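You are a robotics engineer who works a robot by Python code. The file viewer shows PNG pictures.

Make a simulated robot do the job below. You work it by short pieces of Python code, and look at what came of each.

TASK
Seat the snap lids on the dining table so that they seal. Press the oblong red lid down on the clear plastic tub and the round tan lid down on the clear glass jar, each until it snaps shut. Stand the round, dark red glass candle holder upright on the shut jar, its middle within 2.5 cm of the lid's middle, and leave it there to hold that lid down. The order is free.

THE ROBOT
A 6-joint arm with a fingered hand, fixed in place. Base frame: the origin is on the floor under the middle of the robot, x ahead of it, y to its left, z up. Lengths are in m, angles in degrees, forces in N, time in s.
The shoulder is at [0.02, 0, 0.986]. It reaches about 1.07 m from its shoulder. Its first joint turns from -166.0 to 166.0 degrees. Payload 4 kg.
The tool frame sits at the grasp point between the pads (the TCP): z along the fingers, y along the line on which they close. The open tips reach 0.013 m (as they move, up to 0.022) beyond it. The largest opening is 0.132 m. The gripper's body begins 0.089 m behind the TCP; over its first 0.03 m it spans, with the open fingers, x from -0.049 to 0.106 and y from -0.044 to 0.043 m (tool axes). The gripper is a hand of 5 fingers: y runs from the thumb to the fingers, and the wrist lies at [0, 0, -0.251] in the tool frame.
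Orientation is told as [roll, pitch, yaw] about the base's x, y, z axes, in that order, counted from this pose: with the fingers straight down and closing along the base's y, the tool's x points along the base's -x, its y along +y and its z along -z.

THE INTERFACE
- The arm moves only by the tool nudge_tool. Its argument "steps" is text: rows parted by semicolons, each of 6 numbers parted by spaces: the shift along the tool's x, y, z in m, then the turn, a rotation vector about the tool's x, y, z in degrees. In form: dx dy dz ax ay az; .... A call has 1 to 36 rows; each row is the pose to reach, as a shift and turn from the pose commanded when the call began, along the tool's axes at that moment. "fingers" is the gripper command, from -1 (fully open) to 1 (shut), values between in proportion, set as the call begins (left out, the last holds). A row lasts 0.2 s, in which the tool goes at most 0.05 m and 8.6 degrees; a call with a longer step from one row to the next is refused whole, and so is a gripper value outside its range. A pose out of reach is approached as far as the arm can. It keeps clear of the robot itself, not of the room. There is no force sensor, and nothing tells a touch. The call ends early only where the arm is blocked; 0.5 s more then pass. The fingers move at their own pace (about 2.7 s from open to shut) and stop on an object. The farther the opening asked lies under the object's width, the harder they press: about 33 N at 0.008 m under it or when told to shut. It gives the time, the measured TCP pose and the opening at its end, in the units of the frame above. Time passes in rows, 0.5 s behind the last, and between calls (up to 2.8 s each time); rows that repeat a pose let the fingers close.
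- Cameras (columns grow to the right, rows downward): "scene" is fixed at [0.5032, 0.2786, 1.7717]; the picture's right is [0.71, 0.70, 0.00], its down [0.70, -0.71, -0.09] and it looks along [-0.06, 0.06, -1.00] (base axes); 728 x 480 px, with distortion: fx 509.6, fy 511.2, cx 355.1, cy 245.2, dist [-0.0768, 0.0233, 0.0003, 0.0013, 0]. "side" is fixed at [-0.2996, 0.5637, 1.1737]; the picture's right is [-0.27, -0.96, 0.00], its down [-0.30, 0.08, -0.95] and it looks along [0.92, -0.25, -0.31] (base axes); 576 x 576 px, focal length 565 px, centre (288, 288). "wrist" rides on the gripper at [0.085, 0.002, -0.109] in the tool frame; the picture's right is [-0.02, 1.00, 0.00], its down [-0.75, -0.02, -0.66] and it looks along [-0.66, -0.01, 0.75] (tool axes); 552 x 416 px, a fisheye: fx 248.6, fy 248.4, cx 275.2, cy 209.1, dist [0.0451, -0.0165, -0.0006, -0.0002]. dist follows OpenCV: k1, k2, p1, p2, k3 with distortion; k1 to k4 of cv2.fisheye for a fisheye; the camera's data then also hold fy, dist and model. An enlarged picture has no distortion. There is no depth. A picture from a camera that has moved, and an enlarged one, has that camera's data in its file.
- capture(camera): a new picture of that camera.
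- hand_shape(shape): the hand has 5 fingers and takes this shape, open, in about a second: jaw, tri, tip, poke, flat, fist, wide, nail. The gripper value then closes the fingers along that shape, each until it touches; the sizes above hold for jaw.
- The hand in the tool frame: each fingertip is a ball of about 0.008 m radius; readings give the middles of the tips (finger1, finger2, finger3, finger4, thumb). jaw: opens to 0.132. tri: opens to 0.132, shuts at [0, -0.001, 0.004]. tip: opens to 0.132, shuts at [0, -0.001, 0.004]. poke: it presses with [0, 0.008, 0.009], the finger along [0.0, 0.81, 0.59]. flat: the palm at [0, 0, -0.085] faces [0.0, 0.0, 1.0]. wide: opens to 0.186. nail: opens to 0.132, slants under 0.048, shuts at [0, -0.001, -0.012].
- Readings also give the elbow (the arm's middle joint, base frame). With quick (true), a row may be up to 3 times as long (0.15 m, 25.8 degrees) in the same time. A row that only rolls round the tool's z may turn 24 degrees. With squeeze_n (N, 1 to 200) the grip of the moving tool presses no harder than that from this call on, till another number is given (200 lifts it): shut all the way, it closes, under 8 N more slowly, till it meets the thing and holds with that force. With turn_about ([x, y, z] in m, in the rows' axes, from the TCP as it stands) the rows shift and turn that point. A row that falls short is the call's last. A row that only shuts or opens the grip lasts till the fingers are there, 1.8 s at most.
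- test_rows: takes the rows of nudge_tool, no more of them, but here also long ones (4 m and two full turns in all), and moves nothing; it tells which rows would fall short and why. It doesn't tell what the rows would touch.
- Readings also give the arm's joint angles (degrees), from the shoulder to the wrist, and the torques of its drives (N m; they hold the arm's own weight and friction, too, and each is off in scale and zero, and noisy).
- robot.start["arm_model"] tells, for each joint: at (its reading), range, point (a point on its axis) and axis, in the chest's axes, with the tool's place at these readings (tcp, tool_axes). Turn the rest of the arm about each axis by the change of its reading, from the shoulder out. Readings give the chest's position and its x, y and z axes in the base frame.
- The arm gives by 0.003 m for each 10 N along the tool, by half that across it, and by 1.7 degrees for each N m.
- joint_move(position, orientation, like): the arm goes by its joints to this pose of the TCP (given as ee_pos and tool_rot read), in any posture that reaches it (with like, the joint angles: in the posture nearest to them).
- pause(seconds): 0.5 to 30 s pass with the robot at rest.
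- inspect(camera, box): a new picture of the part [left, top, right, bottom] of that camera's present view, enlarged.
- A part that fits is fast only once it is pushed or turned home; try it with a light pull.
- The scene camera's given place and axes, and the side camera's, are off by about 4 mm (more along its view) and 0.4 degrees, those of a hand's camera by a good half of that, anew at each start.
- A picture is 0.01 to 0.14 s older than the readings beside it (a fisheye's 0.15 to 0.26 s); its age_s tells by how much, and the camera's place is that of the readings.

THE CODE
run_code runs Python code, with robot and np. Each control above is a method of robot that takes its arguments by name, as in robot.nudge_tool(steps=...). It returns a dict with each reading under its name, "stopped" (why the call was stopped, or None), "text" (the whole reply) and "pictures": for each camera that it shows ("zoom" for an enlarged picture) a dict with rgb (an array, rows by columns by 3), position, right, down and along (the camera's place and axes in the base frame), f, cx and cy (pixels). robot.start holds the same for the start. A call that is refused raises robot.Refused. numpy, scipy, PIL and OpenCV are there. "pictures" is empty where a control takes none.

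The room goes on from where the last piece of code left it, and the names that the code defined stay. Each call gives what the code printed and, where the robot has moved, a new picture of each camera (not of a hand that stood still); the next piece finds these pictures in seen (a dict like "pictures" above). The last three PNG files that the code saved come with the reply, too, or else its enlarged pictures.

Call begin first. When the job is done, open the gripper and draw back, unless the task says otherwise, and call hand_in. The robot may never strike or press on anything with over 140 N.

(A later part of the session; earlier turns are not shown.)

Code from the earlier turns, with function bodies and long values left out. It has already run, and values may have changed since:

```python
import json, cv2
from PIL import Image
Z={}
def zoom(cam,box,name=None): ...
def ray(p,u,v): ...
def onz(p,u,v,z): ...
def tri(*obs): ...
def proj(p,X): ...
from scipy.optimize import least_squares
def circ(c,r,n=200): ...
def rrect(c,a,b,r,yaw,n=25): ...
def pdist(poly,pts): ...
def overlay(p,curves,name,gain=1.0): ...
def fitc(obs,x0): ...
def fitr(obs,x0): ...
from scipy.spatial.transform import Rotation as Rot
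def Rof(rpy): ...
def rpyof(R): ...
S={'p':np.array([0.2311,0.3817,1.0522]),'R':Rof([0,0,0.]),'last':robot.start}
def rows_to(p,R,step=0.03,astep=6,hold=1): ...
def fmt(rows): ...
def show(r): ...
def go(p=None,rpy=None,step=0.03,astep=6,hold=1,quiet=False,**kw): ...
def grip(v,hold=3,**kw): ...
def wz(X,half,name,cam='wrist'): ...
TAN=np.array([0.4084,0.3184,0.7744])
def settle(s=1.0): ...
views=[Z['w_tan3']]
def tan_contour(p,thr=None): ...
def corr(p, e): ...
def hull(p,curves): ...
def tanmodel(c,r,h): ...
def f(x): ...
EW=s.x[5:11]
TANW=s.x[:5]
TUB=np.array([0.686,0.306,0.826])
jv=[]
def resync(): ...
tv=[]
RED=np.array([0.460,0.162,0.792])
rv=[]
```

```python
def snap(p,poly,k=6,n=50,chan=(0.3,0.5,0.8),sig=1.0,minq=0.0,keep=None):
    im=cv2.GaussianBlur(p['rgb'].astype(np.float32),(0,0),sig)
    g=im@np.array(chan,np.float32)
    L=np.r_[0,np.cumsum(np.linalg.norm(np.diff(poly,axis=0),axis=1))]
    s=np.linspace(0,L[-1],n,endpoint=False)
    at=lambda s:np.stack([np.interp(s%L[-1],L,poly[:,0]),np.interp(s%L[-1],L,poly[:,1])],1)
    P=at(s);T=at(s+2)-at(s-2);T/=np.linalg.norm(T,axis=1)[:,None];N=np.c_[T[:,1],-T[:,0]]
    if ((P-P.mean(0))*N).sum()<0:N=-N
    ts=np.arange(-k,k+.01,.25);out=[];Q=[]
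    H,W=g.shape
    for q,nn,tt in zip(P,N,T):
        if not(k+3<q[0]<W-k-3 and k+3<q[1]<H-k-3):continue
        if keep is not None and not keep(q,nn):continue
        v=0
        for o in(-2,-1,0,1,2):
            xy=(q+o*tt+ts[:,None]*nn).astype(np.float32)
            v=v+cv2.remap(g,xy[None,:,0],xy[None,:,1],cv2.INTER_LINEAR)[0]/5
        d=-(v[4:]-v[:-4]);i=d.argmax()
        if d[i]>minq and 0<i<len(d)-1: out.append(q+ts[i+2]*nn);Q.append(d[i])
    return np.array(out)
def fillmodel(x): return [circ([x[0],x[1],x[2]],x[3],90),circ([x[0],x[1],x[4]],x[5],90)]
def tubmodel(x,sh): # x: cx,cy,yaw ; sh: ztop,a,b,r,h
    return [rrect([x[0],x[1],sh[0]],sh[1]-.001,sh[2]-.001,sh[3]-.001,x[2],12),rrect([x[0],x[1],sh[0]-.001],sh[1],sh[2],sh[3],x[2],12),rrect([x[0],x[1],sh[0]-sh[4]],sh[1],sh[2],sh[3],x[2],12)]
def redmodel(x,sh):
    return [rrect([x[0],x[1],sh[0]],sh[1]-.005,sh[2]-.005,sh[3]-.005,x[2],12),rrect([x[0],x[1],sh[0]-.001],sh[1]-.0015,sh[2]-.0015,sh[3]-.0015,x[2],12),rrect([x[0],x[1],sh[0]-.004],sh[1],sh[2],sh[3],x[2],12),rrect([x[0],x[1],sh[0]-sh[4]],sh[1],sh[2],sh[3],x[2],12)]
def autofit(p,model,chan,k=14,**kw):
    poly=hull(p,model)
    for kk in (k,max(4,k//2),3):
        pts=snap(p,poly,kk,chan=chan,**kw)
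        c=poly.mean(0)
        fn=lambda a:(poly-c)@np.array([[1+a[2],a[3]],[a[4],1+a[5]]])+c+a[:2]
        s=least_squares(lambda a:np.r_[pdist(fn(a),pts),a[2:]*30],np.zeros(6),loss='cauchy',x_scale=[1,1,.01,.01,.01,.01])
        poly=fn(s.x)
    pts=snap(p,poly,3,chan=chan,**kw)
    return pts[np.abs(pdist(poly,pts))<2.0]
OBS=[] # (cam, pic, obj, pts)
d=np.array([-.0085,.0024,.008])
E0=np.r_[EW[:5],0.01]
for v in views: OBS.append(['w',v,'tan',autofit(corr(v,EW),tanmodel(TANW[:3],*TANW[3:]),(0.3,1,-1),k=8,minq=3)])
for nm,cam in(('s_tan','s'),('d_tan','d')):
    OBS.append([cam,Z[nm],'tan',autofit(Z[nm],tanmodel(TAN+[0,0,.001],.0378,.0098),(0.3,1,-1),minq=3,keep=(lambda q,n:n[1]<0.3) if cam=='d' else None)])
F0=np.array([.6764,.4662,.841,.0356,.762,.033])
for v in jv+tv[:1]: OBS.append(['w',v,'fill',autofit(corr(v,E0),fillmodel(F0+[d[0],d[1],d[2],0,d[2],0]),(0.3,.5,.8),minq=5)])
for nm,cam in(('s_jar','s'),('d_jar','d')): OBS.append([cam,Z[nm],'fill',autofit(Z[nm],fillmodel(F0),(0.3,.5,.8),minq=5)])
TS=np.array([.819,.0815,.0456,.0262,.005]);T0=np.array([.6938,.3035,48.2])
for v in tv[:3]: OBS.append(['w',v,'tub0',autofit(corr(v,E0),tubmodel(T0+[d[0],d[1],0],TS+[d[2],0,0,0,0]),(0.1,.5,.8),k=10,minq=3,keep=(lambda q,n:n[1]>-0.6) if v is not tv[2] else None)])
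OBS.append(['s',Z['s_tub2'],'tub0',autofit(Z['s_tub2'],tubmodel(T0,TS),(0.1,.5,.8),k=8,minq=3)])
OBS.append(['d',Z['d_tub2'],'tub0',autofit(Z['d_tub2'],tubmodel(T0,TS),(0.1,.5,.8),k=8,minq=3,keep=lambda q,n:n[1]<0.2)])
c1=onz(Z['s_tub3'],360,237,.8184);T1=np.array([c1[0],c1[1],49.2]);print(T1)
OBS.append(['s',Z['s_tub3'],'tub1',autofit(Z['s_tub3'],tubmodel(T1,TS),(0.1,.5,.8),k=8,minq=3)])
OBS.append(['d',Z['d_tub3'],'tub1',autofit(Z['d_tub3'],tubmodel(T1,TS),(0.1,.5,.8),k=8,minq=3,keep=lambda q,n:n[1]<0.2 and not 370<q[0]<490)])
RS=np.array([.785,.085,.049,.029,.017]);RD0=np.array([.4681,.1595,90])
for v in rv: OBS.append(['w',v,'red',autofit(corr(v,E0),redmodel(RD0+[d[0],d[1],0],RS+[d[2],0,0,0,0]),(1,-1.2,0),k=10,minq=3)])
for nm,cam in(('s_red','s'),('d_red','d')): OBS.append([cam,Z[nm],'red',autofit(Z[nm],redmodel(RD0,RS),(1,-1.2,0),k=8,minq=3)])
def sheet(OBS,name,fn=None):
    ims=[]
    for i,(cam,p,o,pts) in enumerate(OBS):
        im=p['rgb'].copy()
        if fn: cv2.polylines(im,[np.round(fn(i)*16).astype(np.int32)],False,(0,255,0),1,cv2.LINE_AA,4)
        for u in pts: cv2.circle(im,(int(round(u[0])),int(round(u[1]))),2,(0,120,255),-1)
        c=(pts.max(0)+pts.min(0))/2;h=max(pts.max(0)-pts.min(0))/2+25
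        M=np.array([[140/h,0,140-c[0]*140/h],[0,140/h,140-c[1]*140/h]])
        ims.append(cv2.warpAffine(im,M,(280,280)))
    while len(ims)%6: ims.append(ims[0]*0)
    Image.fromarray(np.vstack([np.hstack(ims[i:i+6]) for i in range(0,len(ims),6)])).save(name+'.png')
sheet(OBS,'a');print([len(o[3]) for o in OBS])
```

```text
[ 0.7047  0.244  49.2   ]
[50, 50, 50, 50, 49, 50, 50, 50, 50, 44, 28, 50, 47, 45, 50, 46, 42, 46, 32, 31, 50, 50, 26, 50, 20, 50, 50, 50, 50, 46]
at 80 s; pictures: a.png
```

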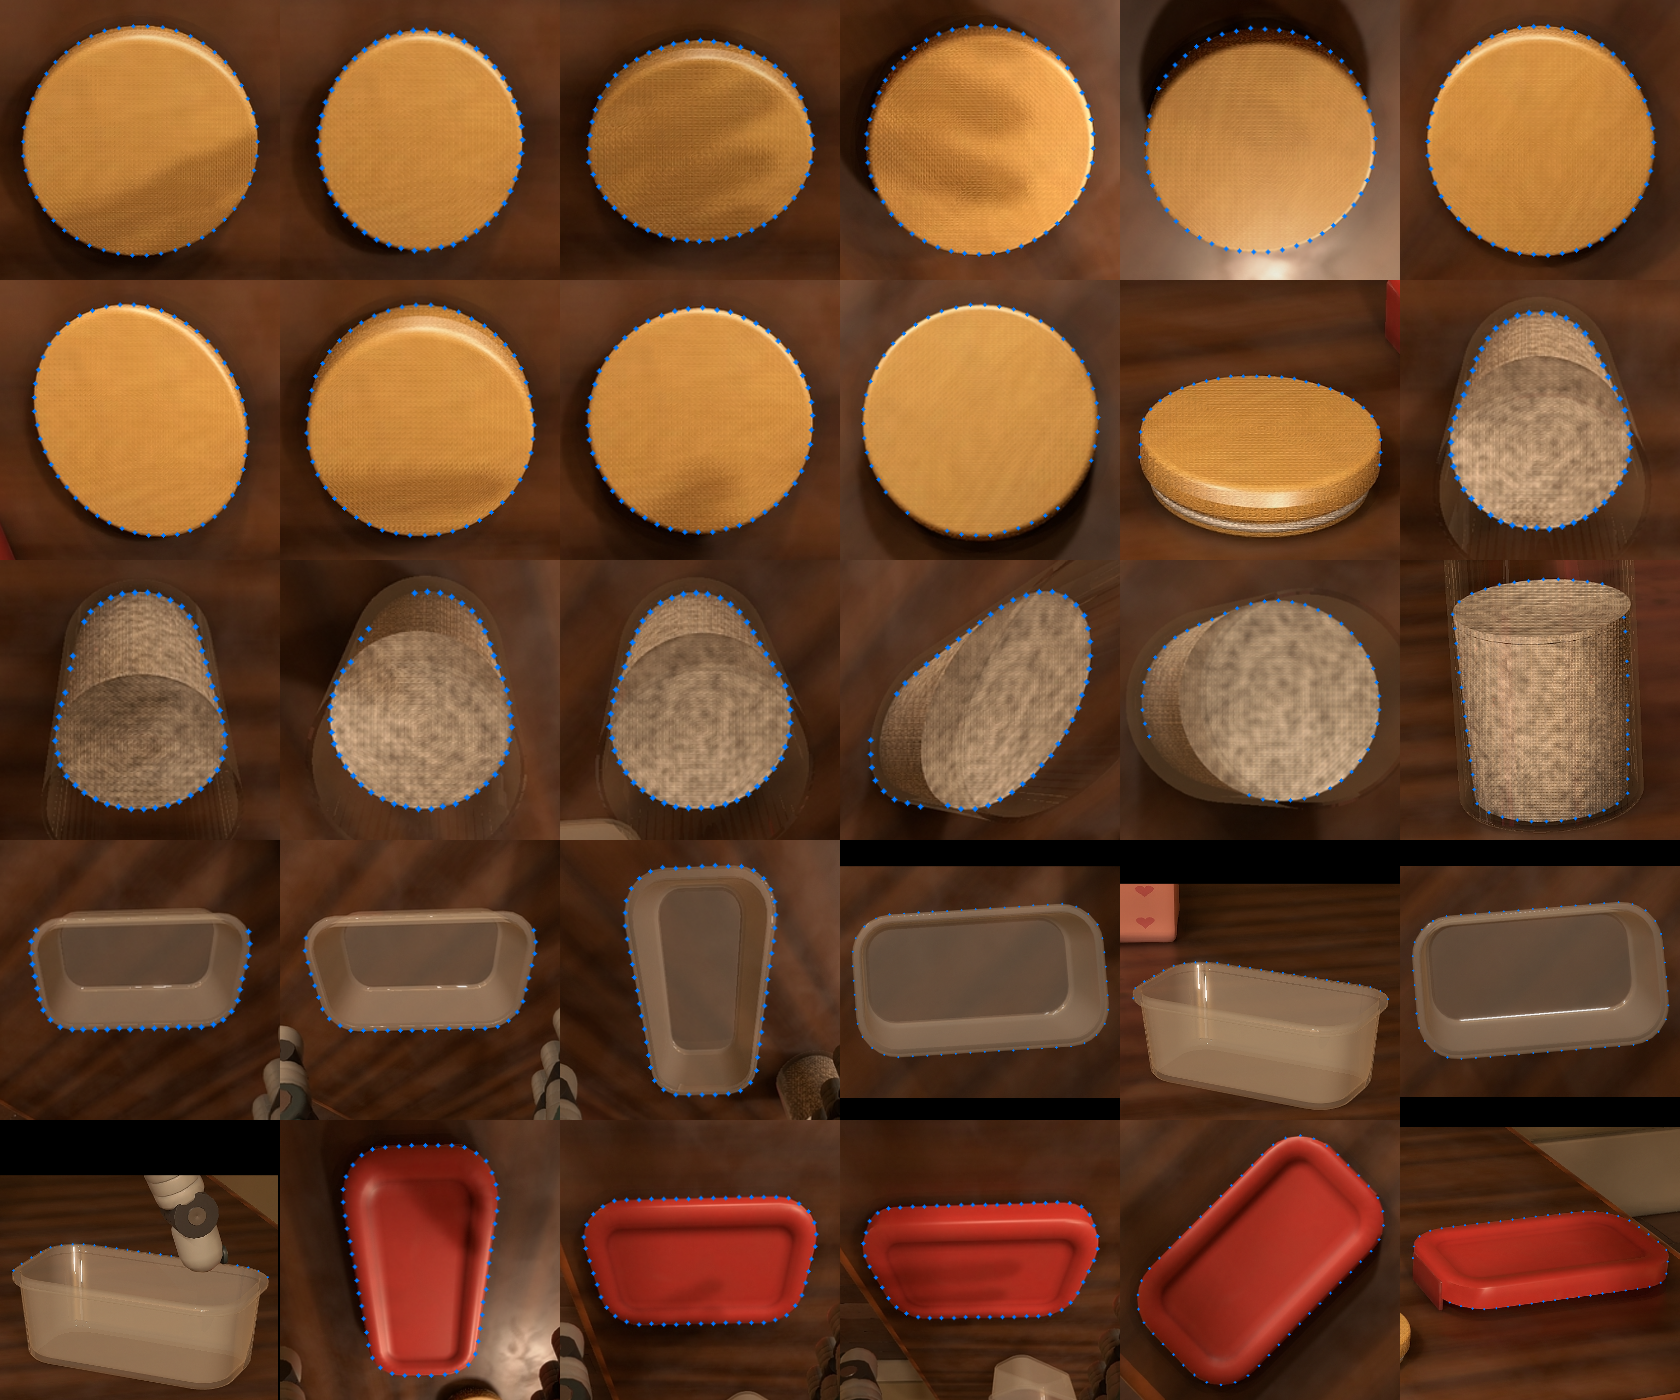

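```python
import time
from scipy.sparse import lil_matrix
def pdist(poly,pts):
    pts=np.asarray(pts,float);A=poly[:-1];D=poly[1:]-A
    W=pts[:,None,:]-A[None]
    t=np.clip((W*D).sum(2)/np.maximum((D*D).sum(1),1e-12),0,1)
    E=t[...,None]*D-W;d=np.linalg.norm(E,axis=2);i=d.argmin(1);k=np.arange(len(pts))
    return d[k,i]*np.sign(D[i,0]*E[k,i,1]-D[i,1]*E[k,i,0])
par={'tan':np.array(TANW),'fill':F0+[d[0],d[1],d[2],0,d[2],0],'tub0':T0+[d[0],d[1],0],'tub1':T1+[d[0],d[1],0],'ts':TS+[d[2],0,0,0,0],'red':RD0+[d[0],d[1],0],'rs':RS+[d[2],0,0,0,0],'w':E0.copy(),'s':np.zeros(6),'d':np.zeros(6)}
def model(o,P):
    if o=='tan':return tanmodel(P['tan'][:3],*P['tan'][3:])
    if o=='fill':return fillmodel(P['fill'])
    if o[:3]=='tub':return tubmodel(P[o],P['ts'])
    return redmodel(P['red'],P['rs'])
def campic(i,P):
    cam,p,o,pts=OBS[i]
    e=P[cam].copy()
    if cam=='w': e=e+P['n%d'%id(p)]
    return corr(p,e)
def bundle(par,nfev=25):
    for cam,p,o,pts in OBS:
        if cam=='w': par.setdefault('n%d'%id(p),np.zeros(6))
    keys=list(par);idx={};n=0
    for k in keys: idx[k]=np.arange(n,n+len(par[k]));n+=len(par[k])
    un=lambda x:{k:x[idx[k]] for k in keys}
    pri={'w':np.r_[[.0025]*3,[.005]*3],'s':np.r_[.004,.004,.008,[.007]*3],'d':np.r_[.004,.004,.008,[.007]*3]}
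    for k in keys:
        if k[0]=='n':pri[k]=np.r_[[.0003]*3,[.0012]*3]
    def f(x):
        P=un(x)
        return np.concatenate([pdist(hull(campic(i,P),model(o[2],P)),o[3])/(1.0 if o[0]=='w' else 2.0) for i,o in enumerate(OBS)]+[P[k]/pri[k] for k in pri])
    m=sum(len(o[3]) for o in OBS)+6*len(pri);Sp=lil_matrix((m,n),dtype=int);r=0
    for cam,p,o,pts in OBS:
        ks=[cam,o]+(['ts'] if o[:3]=='tub' else ['rs'] if o=='red' else [])+(['n%d'%id(p)] if cam=='w' else [])
        for k in ks:
            Sp[r:r+len(pts),idx[k]]=1
        r+=len(pts)
    for k in pri:
        for j in range(6):Sp[r,idx[k][j]]=1;r+=1
    from scipy.optimize._numdiff import approx_derivative,group_columns
    Sp=Sp.tocsr();G=group_columns(Sp)
    x0=np.concatenate([par[k] for k in keys]);sc=np.where(np.abs(x0)>5,1,.001)
    jac=lambda x:approx_derivative(f,x,method='2-point',abs_step=sc*1e-2,sparsity=(Sp,G)).toarray()
    s=least_squares(f,x0,jac,x_scale=sc,loss='soft_l1',max_nfev=nfev)
    P=un(s.x);sd=un(np.sqrt(np.diag(np.linalg.pinv(s.jac.T@s.jac,rcond=1e-15))))
    for k in keys:
        if k[0]!='n':print(k,P[k],'+-',sd[k])
    print([round(float(np.sqrt(np.mean(pdist(hull(campic(i,P),model(o[2],P)),o[3])**2))),1) for i,o in enumerate(OBS)])
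    print('nuis',np.std([P[k] for k in keys if k[0]=='n'],0))
    return P
t0=time.time();par=bundle(par);print(time.time()-t0)
```

```text
tan [0.4001 0.3206 0.7794 0.0372 0.0107] +- [0.0002 0.0002 0.0007 0.0001 0.0003]
fill [0.6674 0.4661 0.8441 0.0352 0.7639 0.0312] +- [0.0003 0.0003 0.0008 0.0001 0.0008 0.0001]
tub0 [ 0.6854  0.3044 48.1842] +- [0.0003 0.0003 0.144 ]
tub1 [ 0.6958  0.2453 49.3222] +- [0.0003 0.0003 0.1789]
ts [0.8201 0.081  0.0451 0.0262 0.0055] +- [0.0009 0.0002 0.0002 0.0004 0.0027]
red [ 0.4602  0.1606 89.8618] +- [0.0003 0.0002 0.1439]
rs [0.7871 0.085  0.0488 0.0305 0.0169] +- [0.0008 0.0002 0.0001 0.0004 0.0003]
w [-0.0005 -0.0022  0.0017 -0.0013  0.0025  0.002 ] +- [0.0004 0.0006 0.0006 0.002  0.0018 0.0017]
s [-0.0002  0.0009  0.0016  0.0073 -0.0051 -0.0005] +- [0.0028 0.0029 0.0011 0.0029 0.0028 0.001 ]
d [-0.0004 -0.0039 -0.0005 -0.0053  0.0018  0.0037] +- [0.0013 0.0019 0.0011 0.0019 0.0013 0.0013]
[0.3, 0.2, 0.2, 0.3, 0.5, 0.2, 0.2, 0.4, 0.3, 1.6, 0.5, 0.2, 0.2, 0.3, 0.2, 3.5, 0.3, 1.6, 0.3, 0.2, 0.2, 0.4, 0.5, 0.3, 0.4, 0.3, 0.3, 0.4, 0.5, 0.4]
nuis [0.0004 0.0003 0.0002 0.0013 0.0007 0.0003]
10.963438987731934
at 80 s; pictures: none, as the robot has not moved
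```

```python
cs=lambda p:corr(p,par['s']);cd=lambda p:corr(p,par['d']);cw=lambda p:corr(p,par['w']+par.get('n%d'%id(p),np.zeros(6)))
print('rim',fitc([(cs(Z['s_jar']),[(542,235),(415,107),(420,362),(505,146),(505,325)]),(cd(Z['d_jar']),[(141,88),(398,75),(280,45),(300,112)])],[.667,.466,.885,.036]))
print('base',fitc([(cs(Z['s_jar']),[(200,240),(235,157),(235,322)]),(cd(Z['d_jar']),[(166,468),(412,455),(290,511)])],[.667,.466,.76,.036]))
T=par['tan']
overlay(cd(Z['d_tan']),[circ(T[:3]-[0,0,.0107],T[3]),circ([T[0],T[1],.760],.033),circ([T[0],T[1],.7645],.0352)],'a')
print('cand top',fitc([(cs(Z['s_candle']),[(300,180),(462,180),(375,104),(385,258)]),(cd(Z['d_candle']),[(140,155),(396,112),(310,78),(230,199)])],[.33,.62,.84,.025]))
overlay(cw(jv[1]),[circ([.6674,.4661,.885],.0372),circ([.6674,.4661,.760],.0372)],'b',1.8)
overlay(cd(Z['d_jar']),[circ([.6674,.4661,.885],.0372),circ([.6674,.4661,.760],.0372)],'c',1.8)
```

```text
rim (array([0.6669, 0.4657, 0.8844, 0.0373]), array([-1.3,  1. ,  0.9, -1.4,  0.6,  0.6, -1.8,  2.3,  1.8]))
base (array([0.6676, 0.4664, 0.7614, 0.0372]), array([ 1.1, -0.5,  0.6,  0.1, -1.2, -0.2]))
cand top (array([0.3283, 0.6204, 0.8414, 0.026 ]), array([ 0.7, -0.3,  1. ,  1.8, -1. , -1.9,  1.3,  0.5]))
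at 80 s; pictures: a.png, b.png, c.png
```

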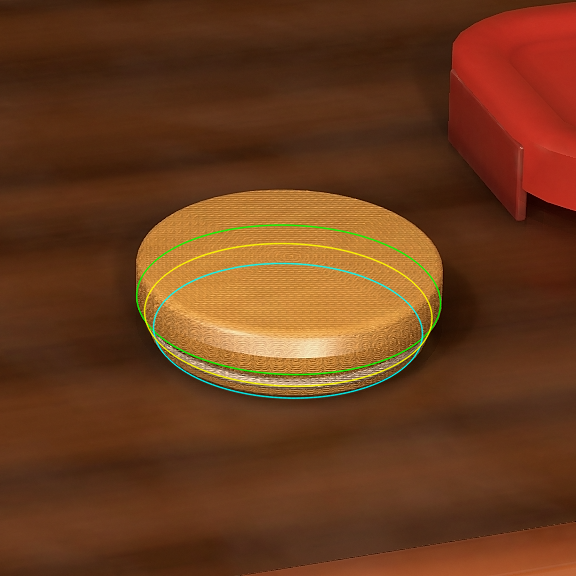

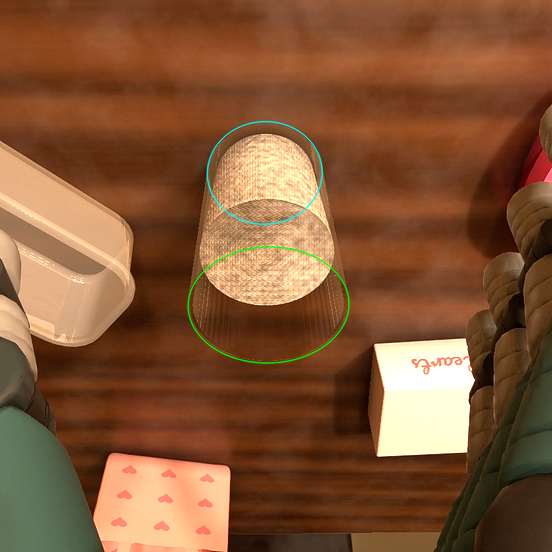

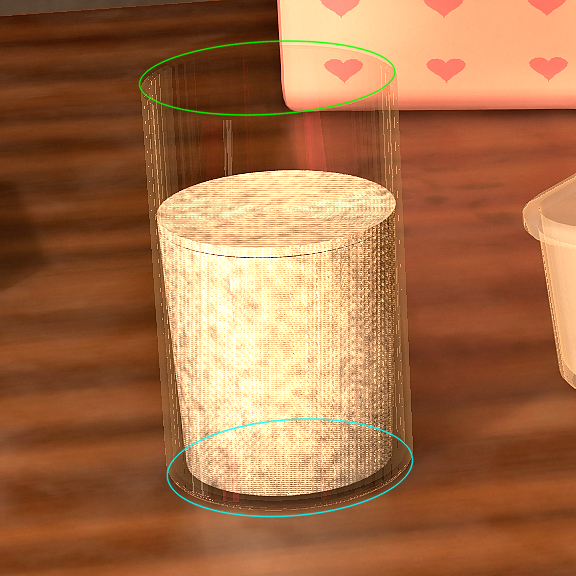

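```python
def meas(): 
    r=S['last'];return np.array(r['ee_pos'],float),Rof(r['tool_rot'])
def goto(p,rpy=None,n=3,tol=0.0004,**kw):
    p=np.array(p,float);R=Rof(rpy) if rpy is not None and np.ndim(rpy)==1 else rpy
    if R is None:R=S['Rgoal']
    S['Rgoal']=R
    pm,Rm=meas()
    off=S['p']-pm; dR=S['R']@Rm.T
    if np.linalg.norm(off)>0.006: print('offset large',off)
    r=go(p+off,dR@R,quiet=True,hold=2,**kw)
    for i in range(n):
        if r['stopped']:break
        pm,Rm=meas();e=p-pm;er=Rot.from_matrix(R@Rm.T).as_rotvec(degrees=True)
        if np.linalg.norm(e)<tol and np.linalg.norm(er)<0.2:break
        if np.linalg.norm(e)>0.006: print('far off',e);break
        r=go(S['p']+0.8*e,Rot.from_rotvec(0.8*er,degrees=True).as_matrix()@S['R'],quiet=True,hold=2)
    pm,Rm=meas()
    print('t',r['t'],'at',pm,'rot',r['tool_rot'],'w',r['width'],'goal err mm',np.round((pm-p)*1000,1),r['stopped'])
    return r
r=robot.hand_shape(shape='tri');S['last']=r
grip(-0.55)
RPY=[0,-8,35.7];Rg=Rof(RPY)
TC=par['tan'][:3].copy()
PG=np.array([TC[0],TC[1],0.7790])+0.001*Rg[:,1]-0.0006*np.array([np.cos(np.radians(35.7)),np.sin(np.radians(35.7)),0])
goto(PG+[0,0,0.06],RPY,n=1)
goto(PG+[0,0,0.025],RPY,step=0.015)
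settle()
p=wz(TC,110,'a0');overlay(cw(p),tanmodel(TC,.0372,.0107)[2:],'a')
p=wz(TC,60,'b',cam='side')
```

```text
grip -0.55 w 0.1021 [[0.035, 0.0978, -0.0084], [0.0118, 0.0593, 0.0047], [-0.0124, 0.0585, 0.0053], [-0.0354, 0.0974, -0.0079], [0.0, -0.061, 0.0024]] None
t 85.8 at [0.4002 0.3208 0.8393] rot [0.0, -8.4, 35.8] w 0.1024 goal err mm [ 1.2 -0.2  0.3] None
t 89.0 at [0.399  0.3202 0.8045] rot [0.0, -8.0, 35.8] w 0.1024 goal err mm [-0.  -0.8  0.5] None
at 90 s; pictures: scene, wrist, side, a0.png, a.png, b.png
```

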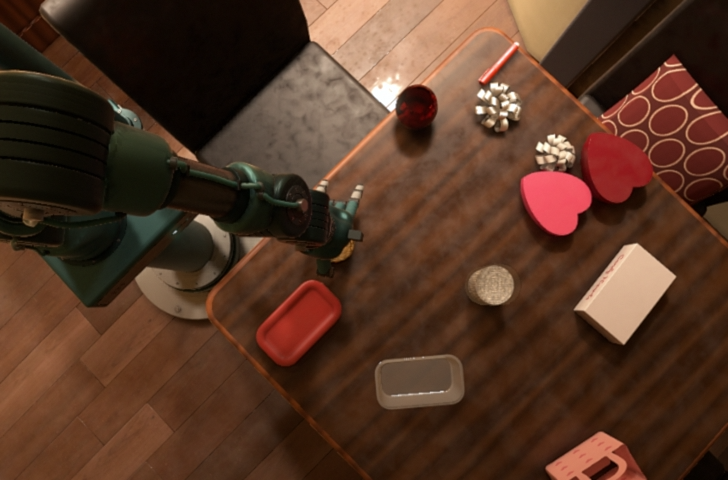

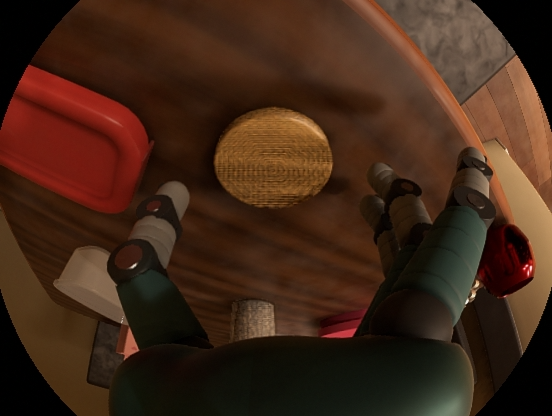

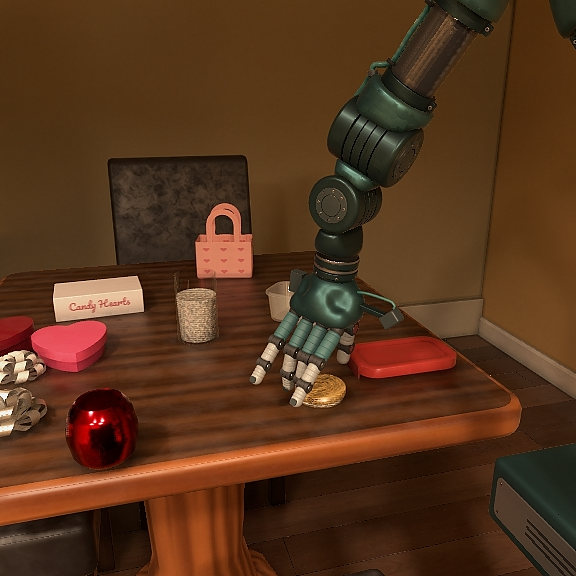

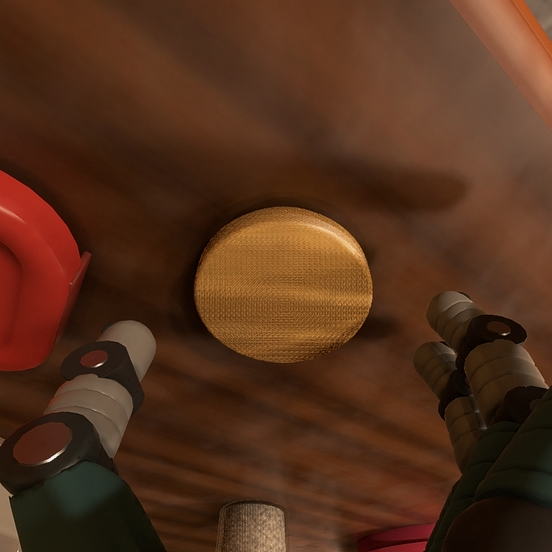

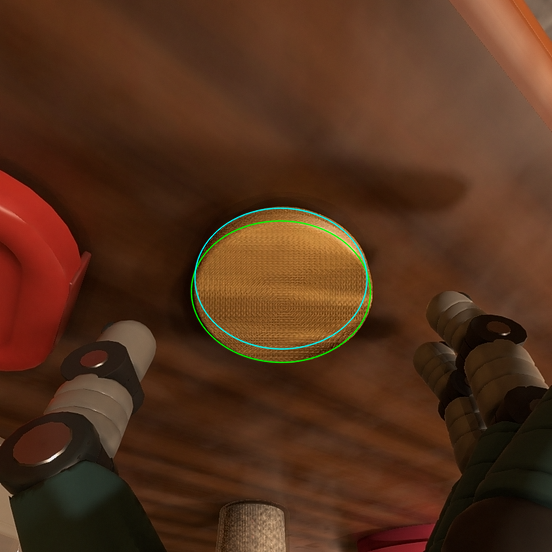

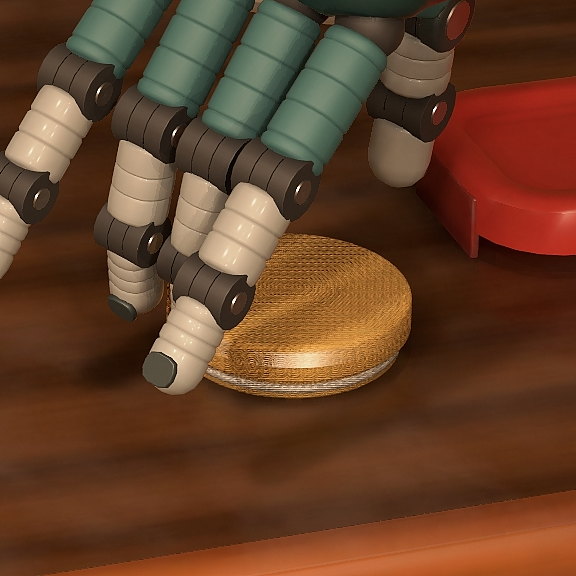

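```python
goto(PG+[0,0,0.006],RPY,step=0.008,n=1)
goto(PG,RPY,step=0.004,n=2)
print(S['last']['joint torques'])
r=grip(-0.25,hold=3,squeeze_n=12)
r=grip(0.3,hold=8,squeeze_n=12)
show(r);print(r['joint torques'])
settle(0.5)
p=wz(TC,90,'a0');overlay(cw(p),tanmodel(TC,.0372,.0107)[2:],'a')
p=wz(TC,50,'b',cam='side')
```

```text
t 91.8 at [0.3987 0.322  0.7841] rot [-0.1, -7.9, 35.5] w 0.1024 goal err mm [-0.3  1.  -0.9] None
t 94.2 at [0.4    0.3197 0.778 ] rot [0.0, -8.2, 35.4] w 0.1024 goal err mm [ 1.  -1.3 -1. ] None
[0.4, -23.55, 1.01, -4.65, -0.11, -0.26, 0.11]
grip -0.25 w 0.082 [[0.0359, 0.1028, -0.0122], [0.0122, 0.0494, 0.0045], [-0.0114, 0.0491, 0.005], [-0.0349, 0.1031, -0.012], [0.0, -0.052, 0.003]] None
grip 0.3 w 0.0672 [[0.0351, 0.0807, 0.0034], [0.0121, 0.0396, 0.0053], [-0.0122, 0.0399, 0.0049], [-0.0347, 0.0797, 0.0022], [-0.0001, -0.0469, 0.0028]] None
t 98.5 pos [0.3999, 0.3196, 0.7779] rot [0.0, -8.2, 35.4] w 0.0672 err [1.7 1.  1.3] stop None
[0.18, -23.31, 1.02, -4.84, 0.0, -0.16, 0.14]
at 99 s; pictures: scene, wrist, side, a0.png, a.png, b.png
```

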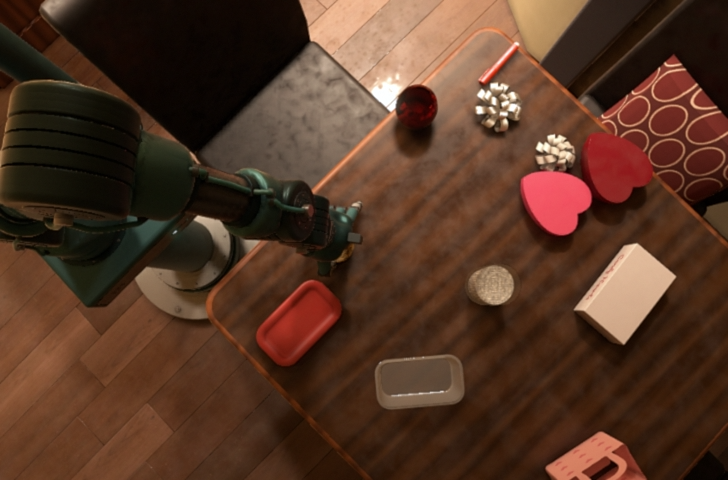

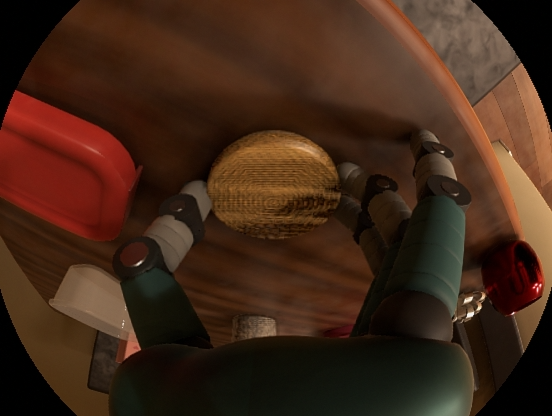

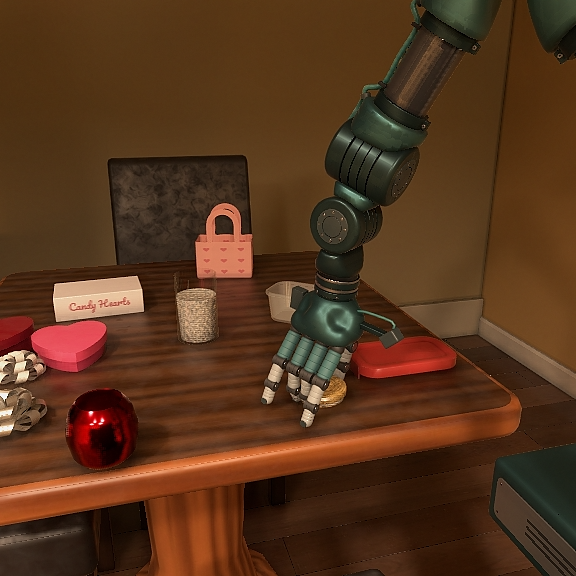

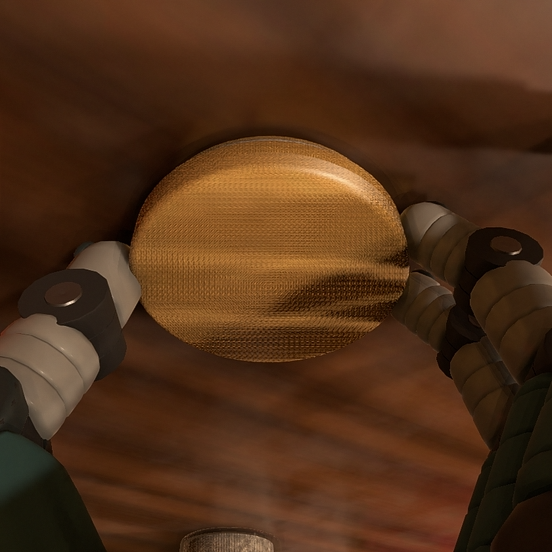

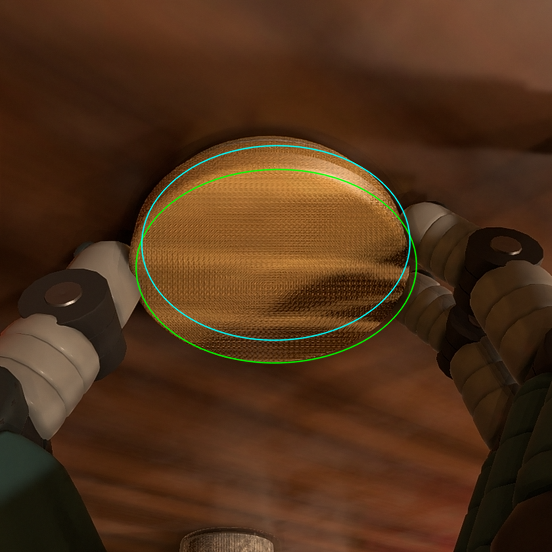

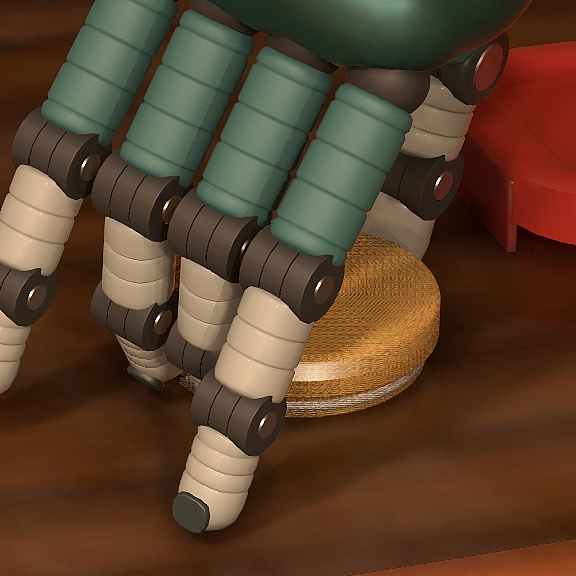

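```python
go(S['p']+[0,0,0.02],step=0.005)
go(S['p']+[0,0,0.14],step=0.02)
settle()
def lidc(): 
    pm,Rm=meas();return pm
p=wz(lidc(),90,'h_w')
p=wz(lidc(),48,'h_d',cam='side')
print(S['last']['fingertips'],S['last']['width'])
```

```text
t 100.4 pos [0.4003, 0.3199, 0.7973] rot [0.0, -8.2, 35.4] w 0.0672 err [2.1 1.3 0.7] stop None
t 102.3 pos [0.396, 0.3179, 0.9381] rot [0.0, -8.2, 35.4] w 0.0672 err [-2.2 -0.7  1.5] stop None
[[0.0355, 0.0788, 0.0039], [0.0121, 0.0396, 0.0053], [-0.0122, 0.0399, 0.0049], [-0.0347, 0.0797, 0.0022], [-0.0001, -0.0469, 0.0028]] 0.0672
at 103 s; pictures: scene, wrist, side, h_w.png, h_d.png
```

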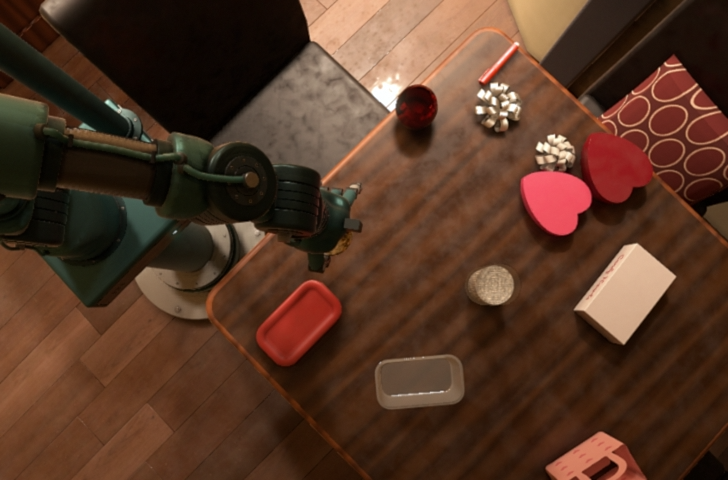

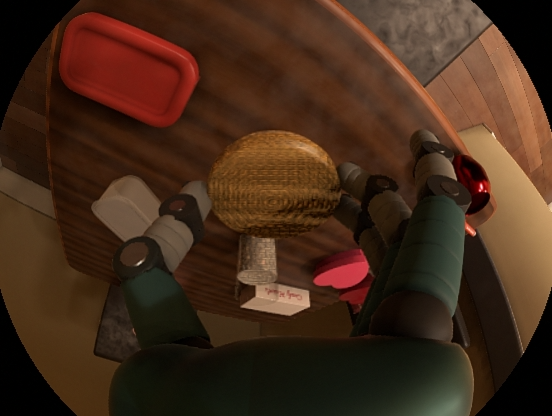

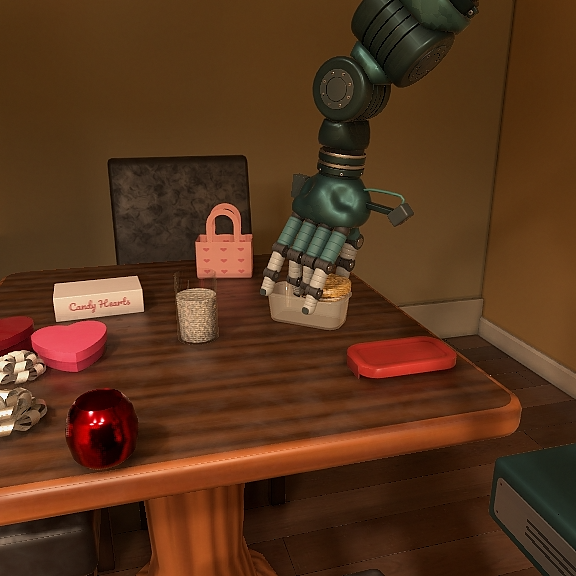

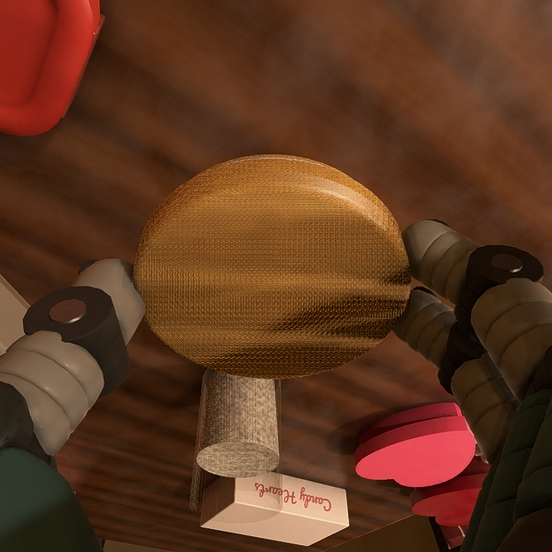

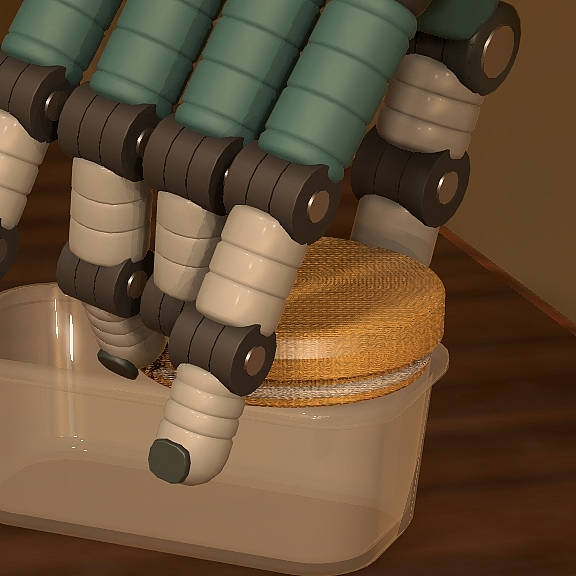

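```python
HV=[('w',Z['h_w'])]
for i,yw in enumerate([-14,-70]):
    go([0.42,0.40,0.96],[0,-8.2,yw],astep=7);settle()
    p=wz(lidc(),48,'h_d%d'%i,cam='side');HV.append(('d',p))
    if i==0: p=wz(lidc(),80,'h_w1');HV.append(('w',p))
```

```text
t 105.4 pos [0.4219, 0.3994, 0.9618] rot [0.0, -7.9, -14.3] w 0.0672 err [ 1.9 -0.6  1.8] stop None
t 108.5 pos [0.4223, 0.4002, 0.963] rot [-0.1, -8.1, -70.2] w 0.0672 err [2.3 0.2 3. ] stop None
at 110 s; pictures: scene, wrist, side, h_d0.png, h_w1.png, h_d1.png
```

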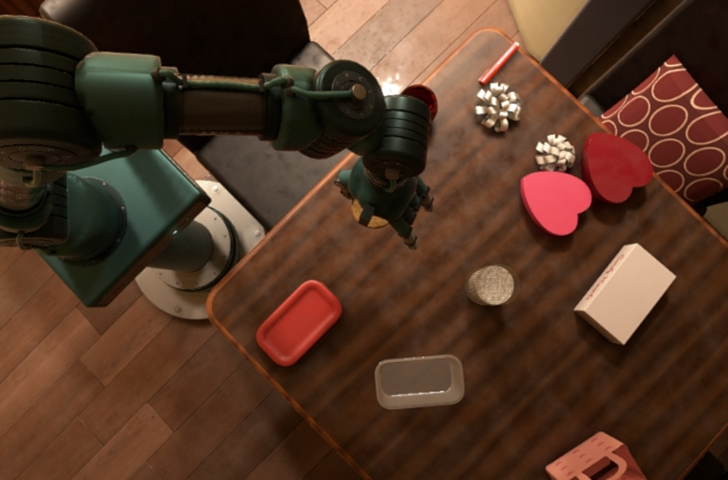

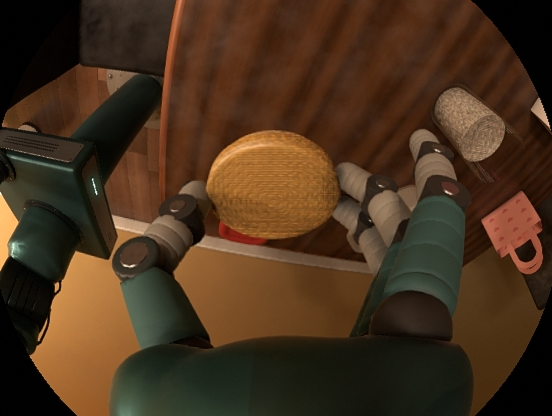

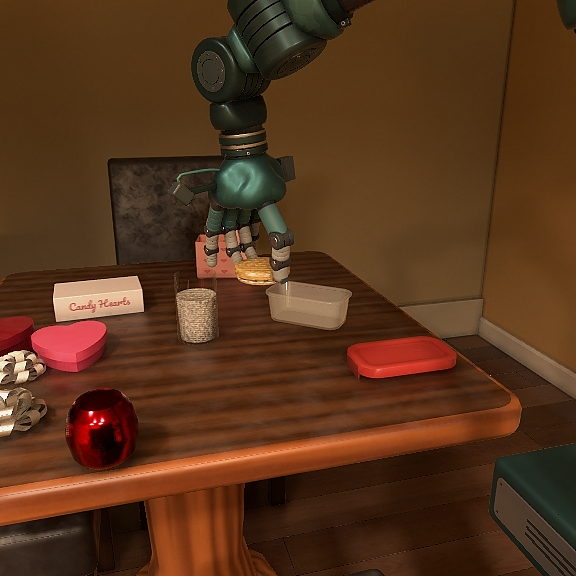

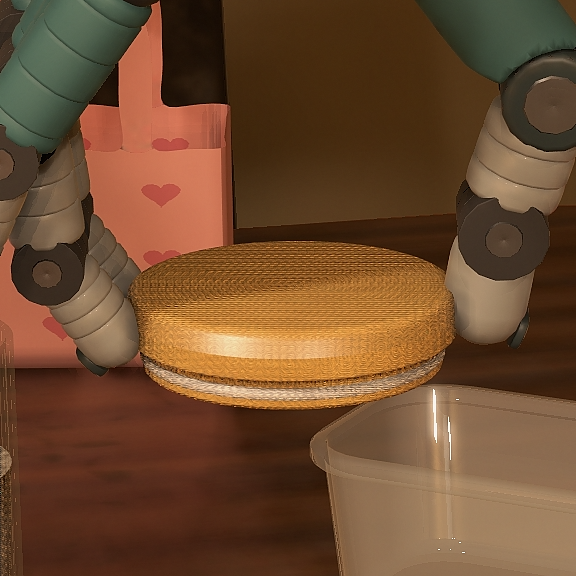

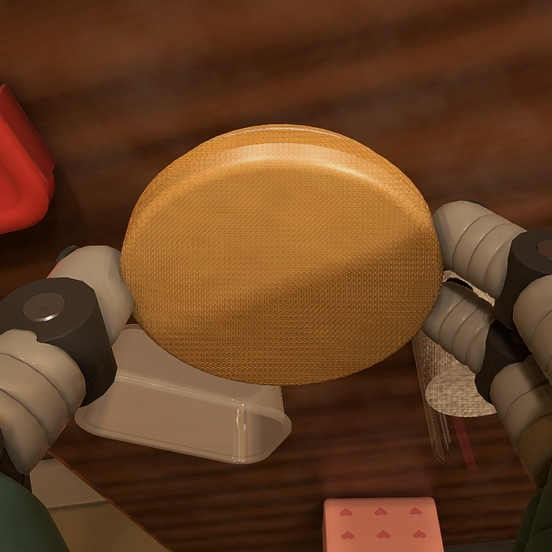

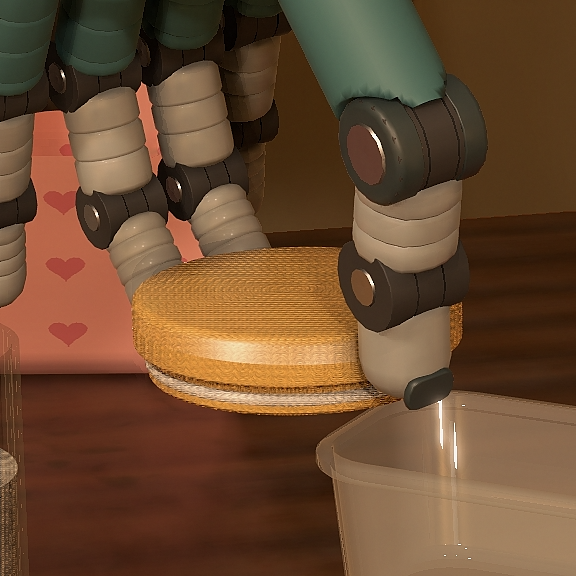

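```python
def place(curves,T,Rm): return [c@Rm.T+T for c in curves]
TANL=tanmodel([0,0,0],.0372,.0107)+[circ([0,0,-.0145],.0350,90),circ([0,0,-.0184],.0325,90)]
Rgr=Rof([0,-8.2,35.4])
def inhand(x,pose,local,Rgr):
    pm,Rm=pose[0],Rof(pose[1])
    Rl=Rm@Rgr.T@Rot.from_rotvec(x[3:6]).as_matrix()
    return place(local,pm+Rm@x[:3],Rl)
x0=np.r_[Rgr.T@(TC-np.array([0.3999,0.3196,0.7779]))+[0.001,-0.002,0],0,0,0]
cc={'w':cw,'d':cd,'s':cs}
def fit_inhand(HV,x0,local,Rgr,chan,ks=(14,7,4),yawprior=0.001,minq=4):
    x=x0.copy()
    for k in ks:
        PT=[snap(p,hull(cc[c](p),inhand(x,p['pose'],local,Rgr)),k,70,chan=chan,minq=minq) for c,p in HV]
        n=len(HV)
        def f(y):
            out=[]
            for i,((c,p),pts) in enumerate(zip(HV,PT)):
                e=y[6+3*i:9+3*i]
                out.append(pdist(hull(cc[c](p),[a+e for a in inhand(y[:6],p['pose'],local,Rgr)]),pts)/1.0)
                out.append(e/(0.0006 if c!='w' else 0.0002))
            return np.r_[np.concatenate(out),y[5]/yawprior]
        s=least_squares(f,np.r_[x,np.zeros(3*n)],loss='cauchy',x_scale=np.r_[[.001]*3,[.01]*3,[.001]*3*n]);x=s.x[:6]
    print('inhand',x[:3],np.degrees(x[3:]),'nuis',s.x[6:].reshape(-1,3))
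    sheet([[c,p,None,pts] for (c,p),pts in zip(HV,PT)],'a',lambda i:hull(cc[HV[i][0]](HV[i][1]),inhand(x,HV[i][1]['pose'],local,Rgr)))
    return x
XH=fit_inhand(HV,x0,TANL,Rgr,(0.3,1,-1.2))
print(x0)
overlay(cd(Z['h_d0']),inhand(XH,Z['h_d0']['pose'],TANL[2:],Rgr),'b')
overlay(cw(Z['h_w1']),inhand(XH,Z['h_w1']['pose'],TANL[2:4],Rgr),'c')
```

```text
inhand [-0.0012 -0.0002 -0.0002] [ 0.7176 -1.0904 -0.0008] nuis [[ 0.0001 -0.      0.0016]
 [-0.     -0.0003  0.0008]
 [-0.      0.0006 -0.0001]
 [ 0.0001  0.0006  0.0001]]
[ 0.0001 -0.0013 -0.0014  0.      0.      0.    ]
at 110 s; pictures: a.png, b.png, c.png
```

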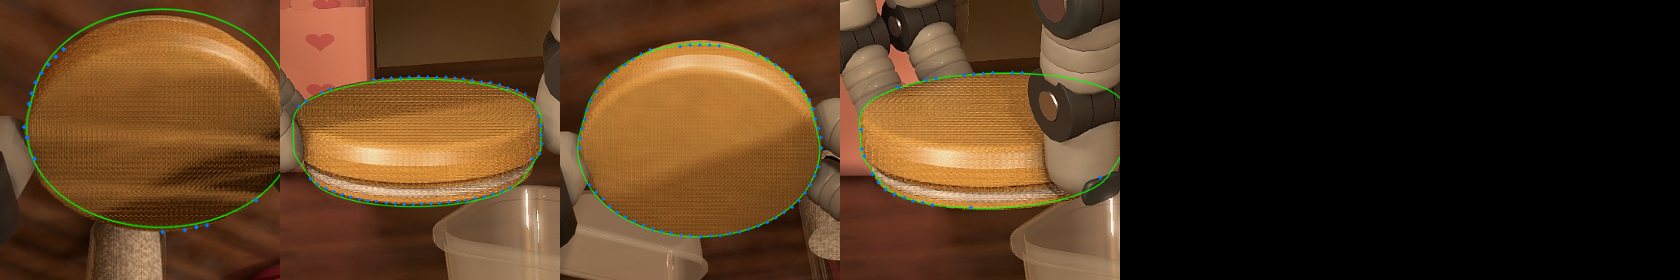

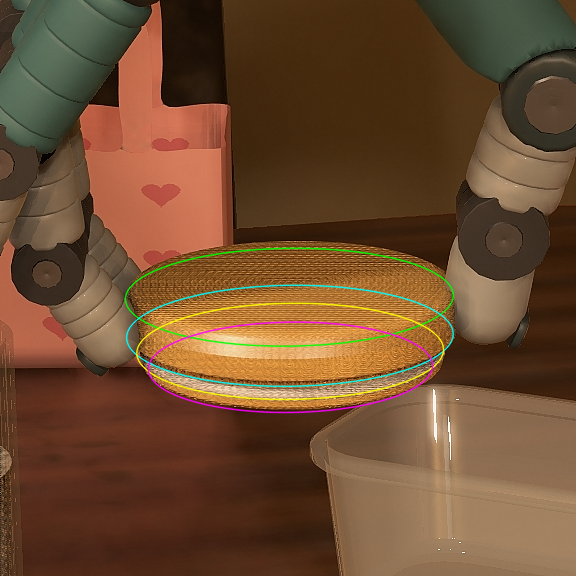

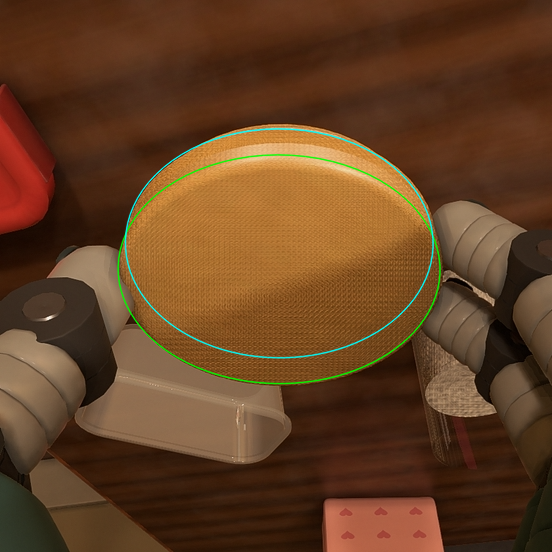

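```python
XH=fit_inhand(HV[1:],XH,TANL,Rgr,(0.3,1,-1.2),ks=(7,4,3),minq=3)
overlay(cw(Z['h_w']),inhand(XH,Z['h_w']['pose'],TANL[2:4],Rgr),'b',1.5)
for n in('h_w','h_w1'):
    p=Z[n];Rm=Rof(p['pose'][1]);print(Rm.T@(p['position']-p['pose'][0]),Rm.T@p['along'],Rm.T@p['right'],p['f'],p['cx'],p['cy'])
print(cw(Z['h_w'])['position']-Z['h_w']['position'],[k for k in par if k in('n%d'%id(Z['h_w']),'n%d'%id(Z['h_w1']))])
```

```text
inhand [-0.001   0.0003 -0.0001] [ 0.994  -0.9708 -0.0001] nuis [[ 0.0001 -0.0004  0.0002]
 [-0.      0.     -0.    ]
 [-0.     -0.0002 -0.0001]]
[ 0.0826  0.0012 -0.1089] [-0.6562 -0.0114  0.7544] [-0.018   0.9998 -0.0005] 502.4 275.0 318.1
[ 0.0854  0.0033 -0.1087] [-0.6589 -0.0144  0.752 ] [-0.0189  0.9999  0.0025] 584.7 285.2 314.8
[ 0.0001 -0.0005 -0.0028] []
at 110 s; pictures: a.png, b.png
```

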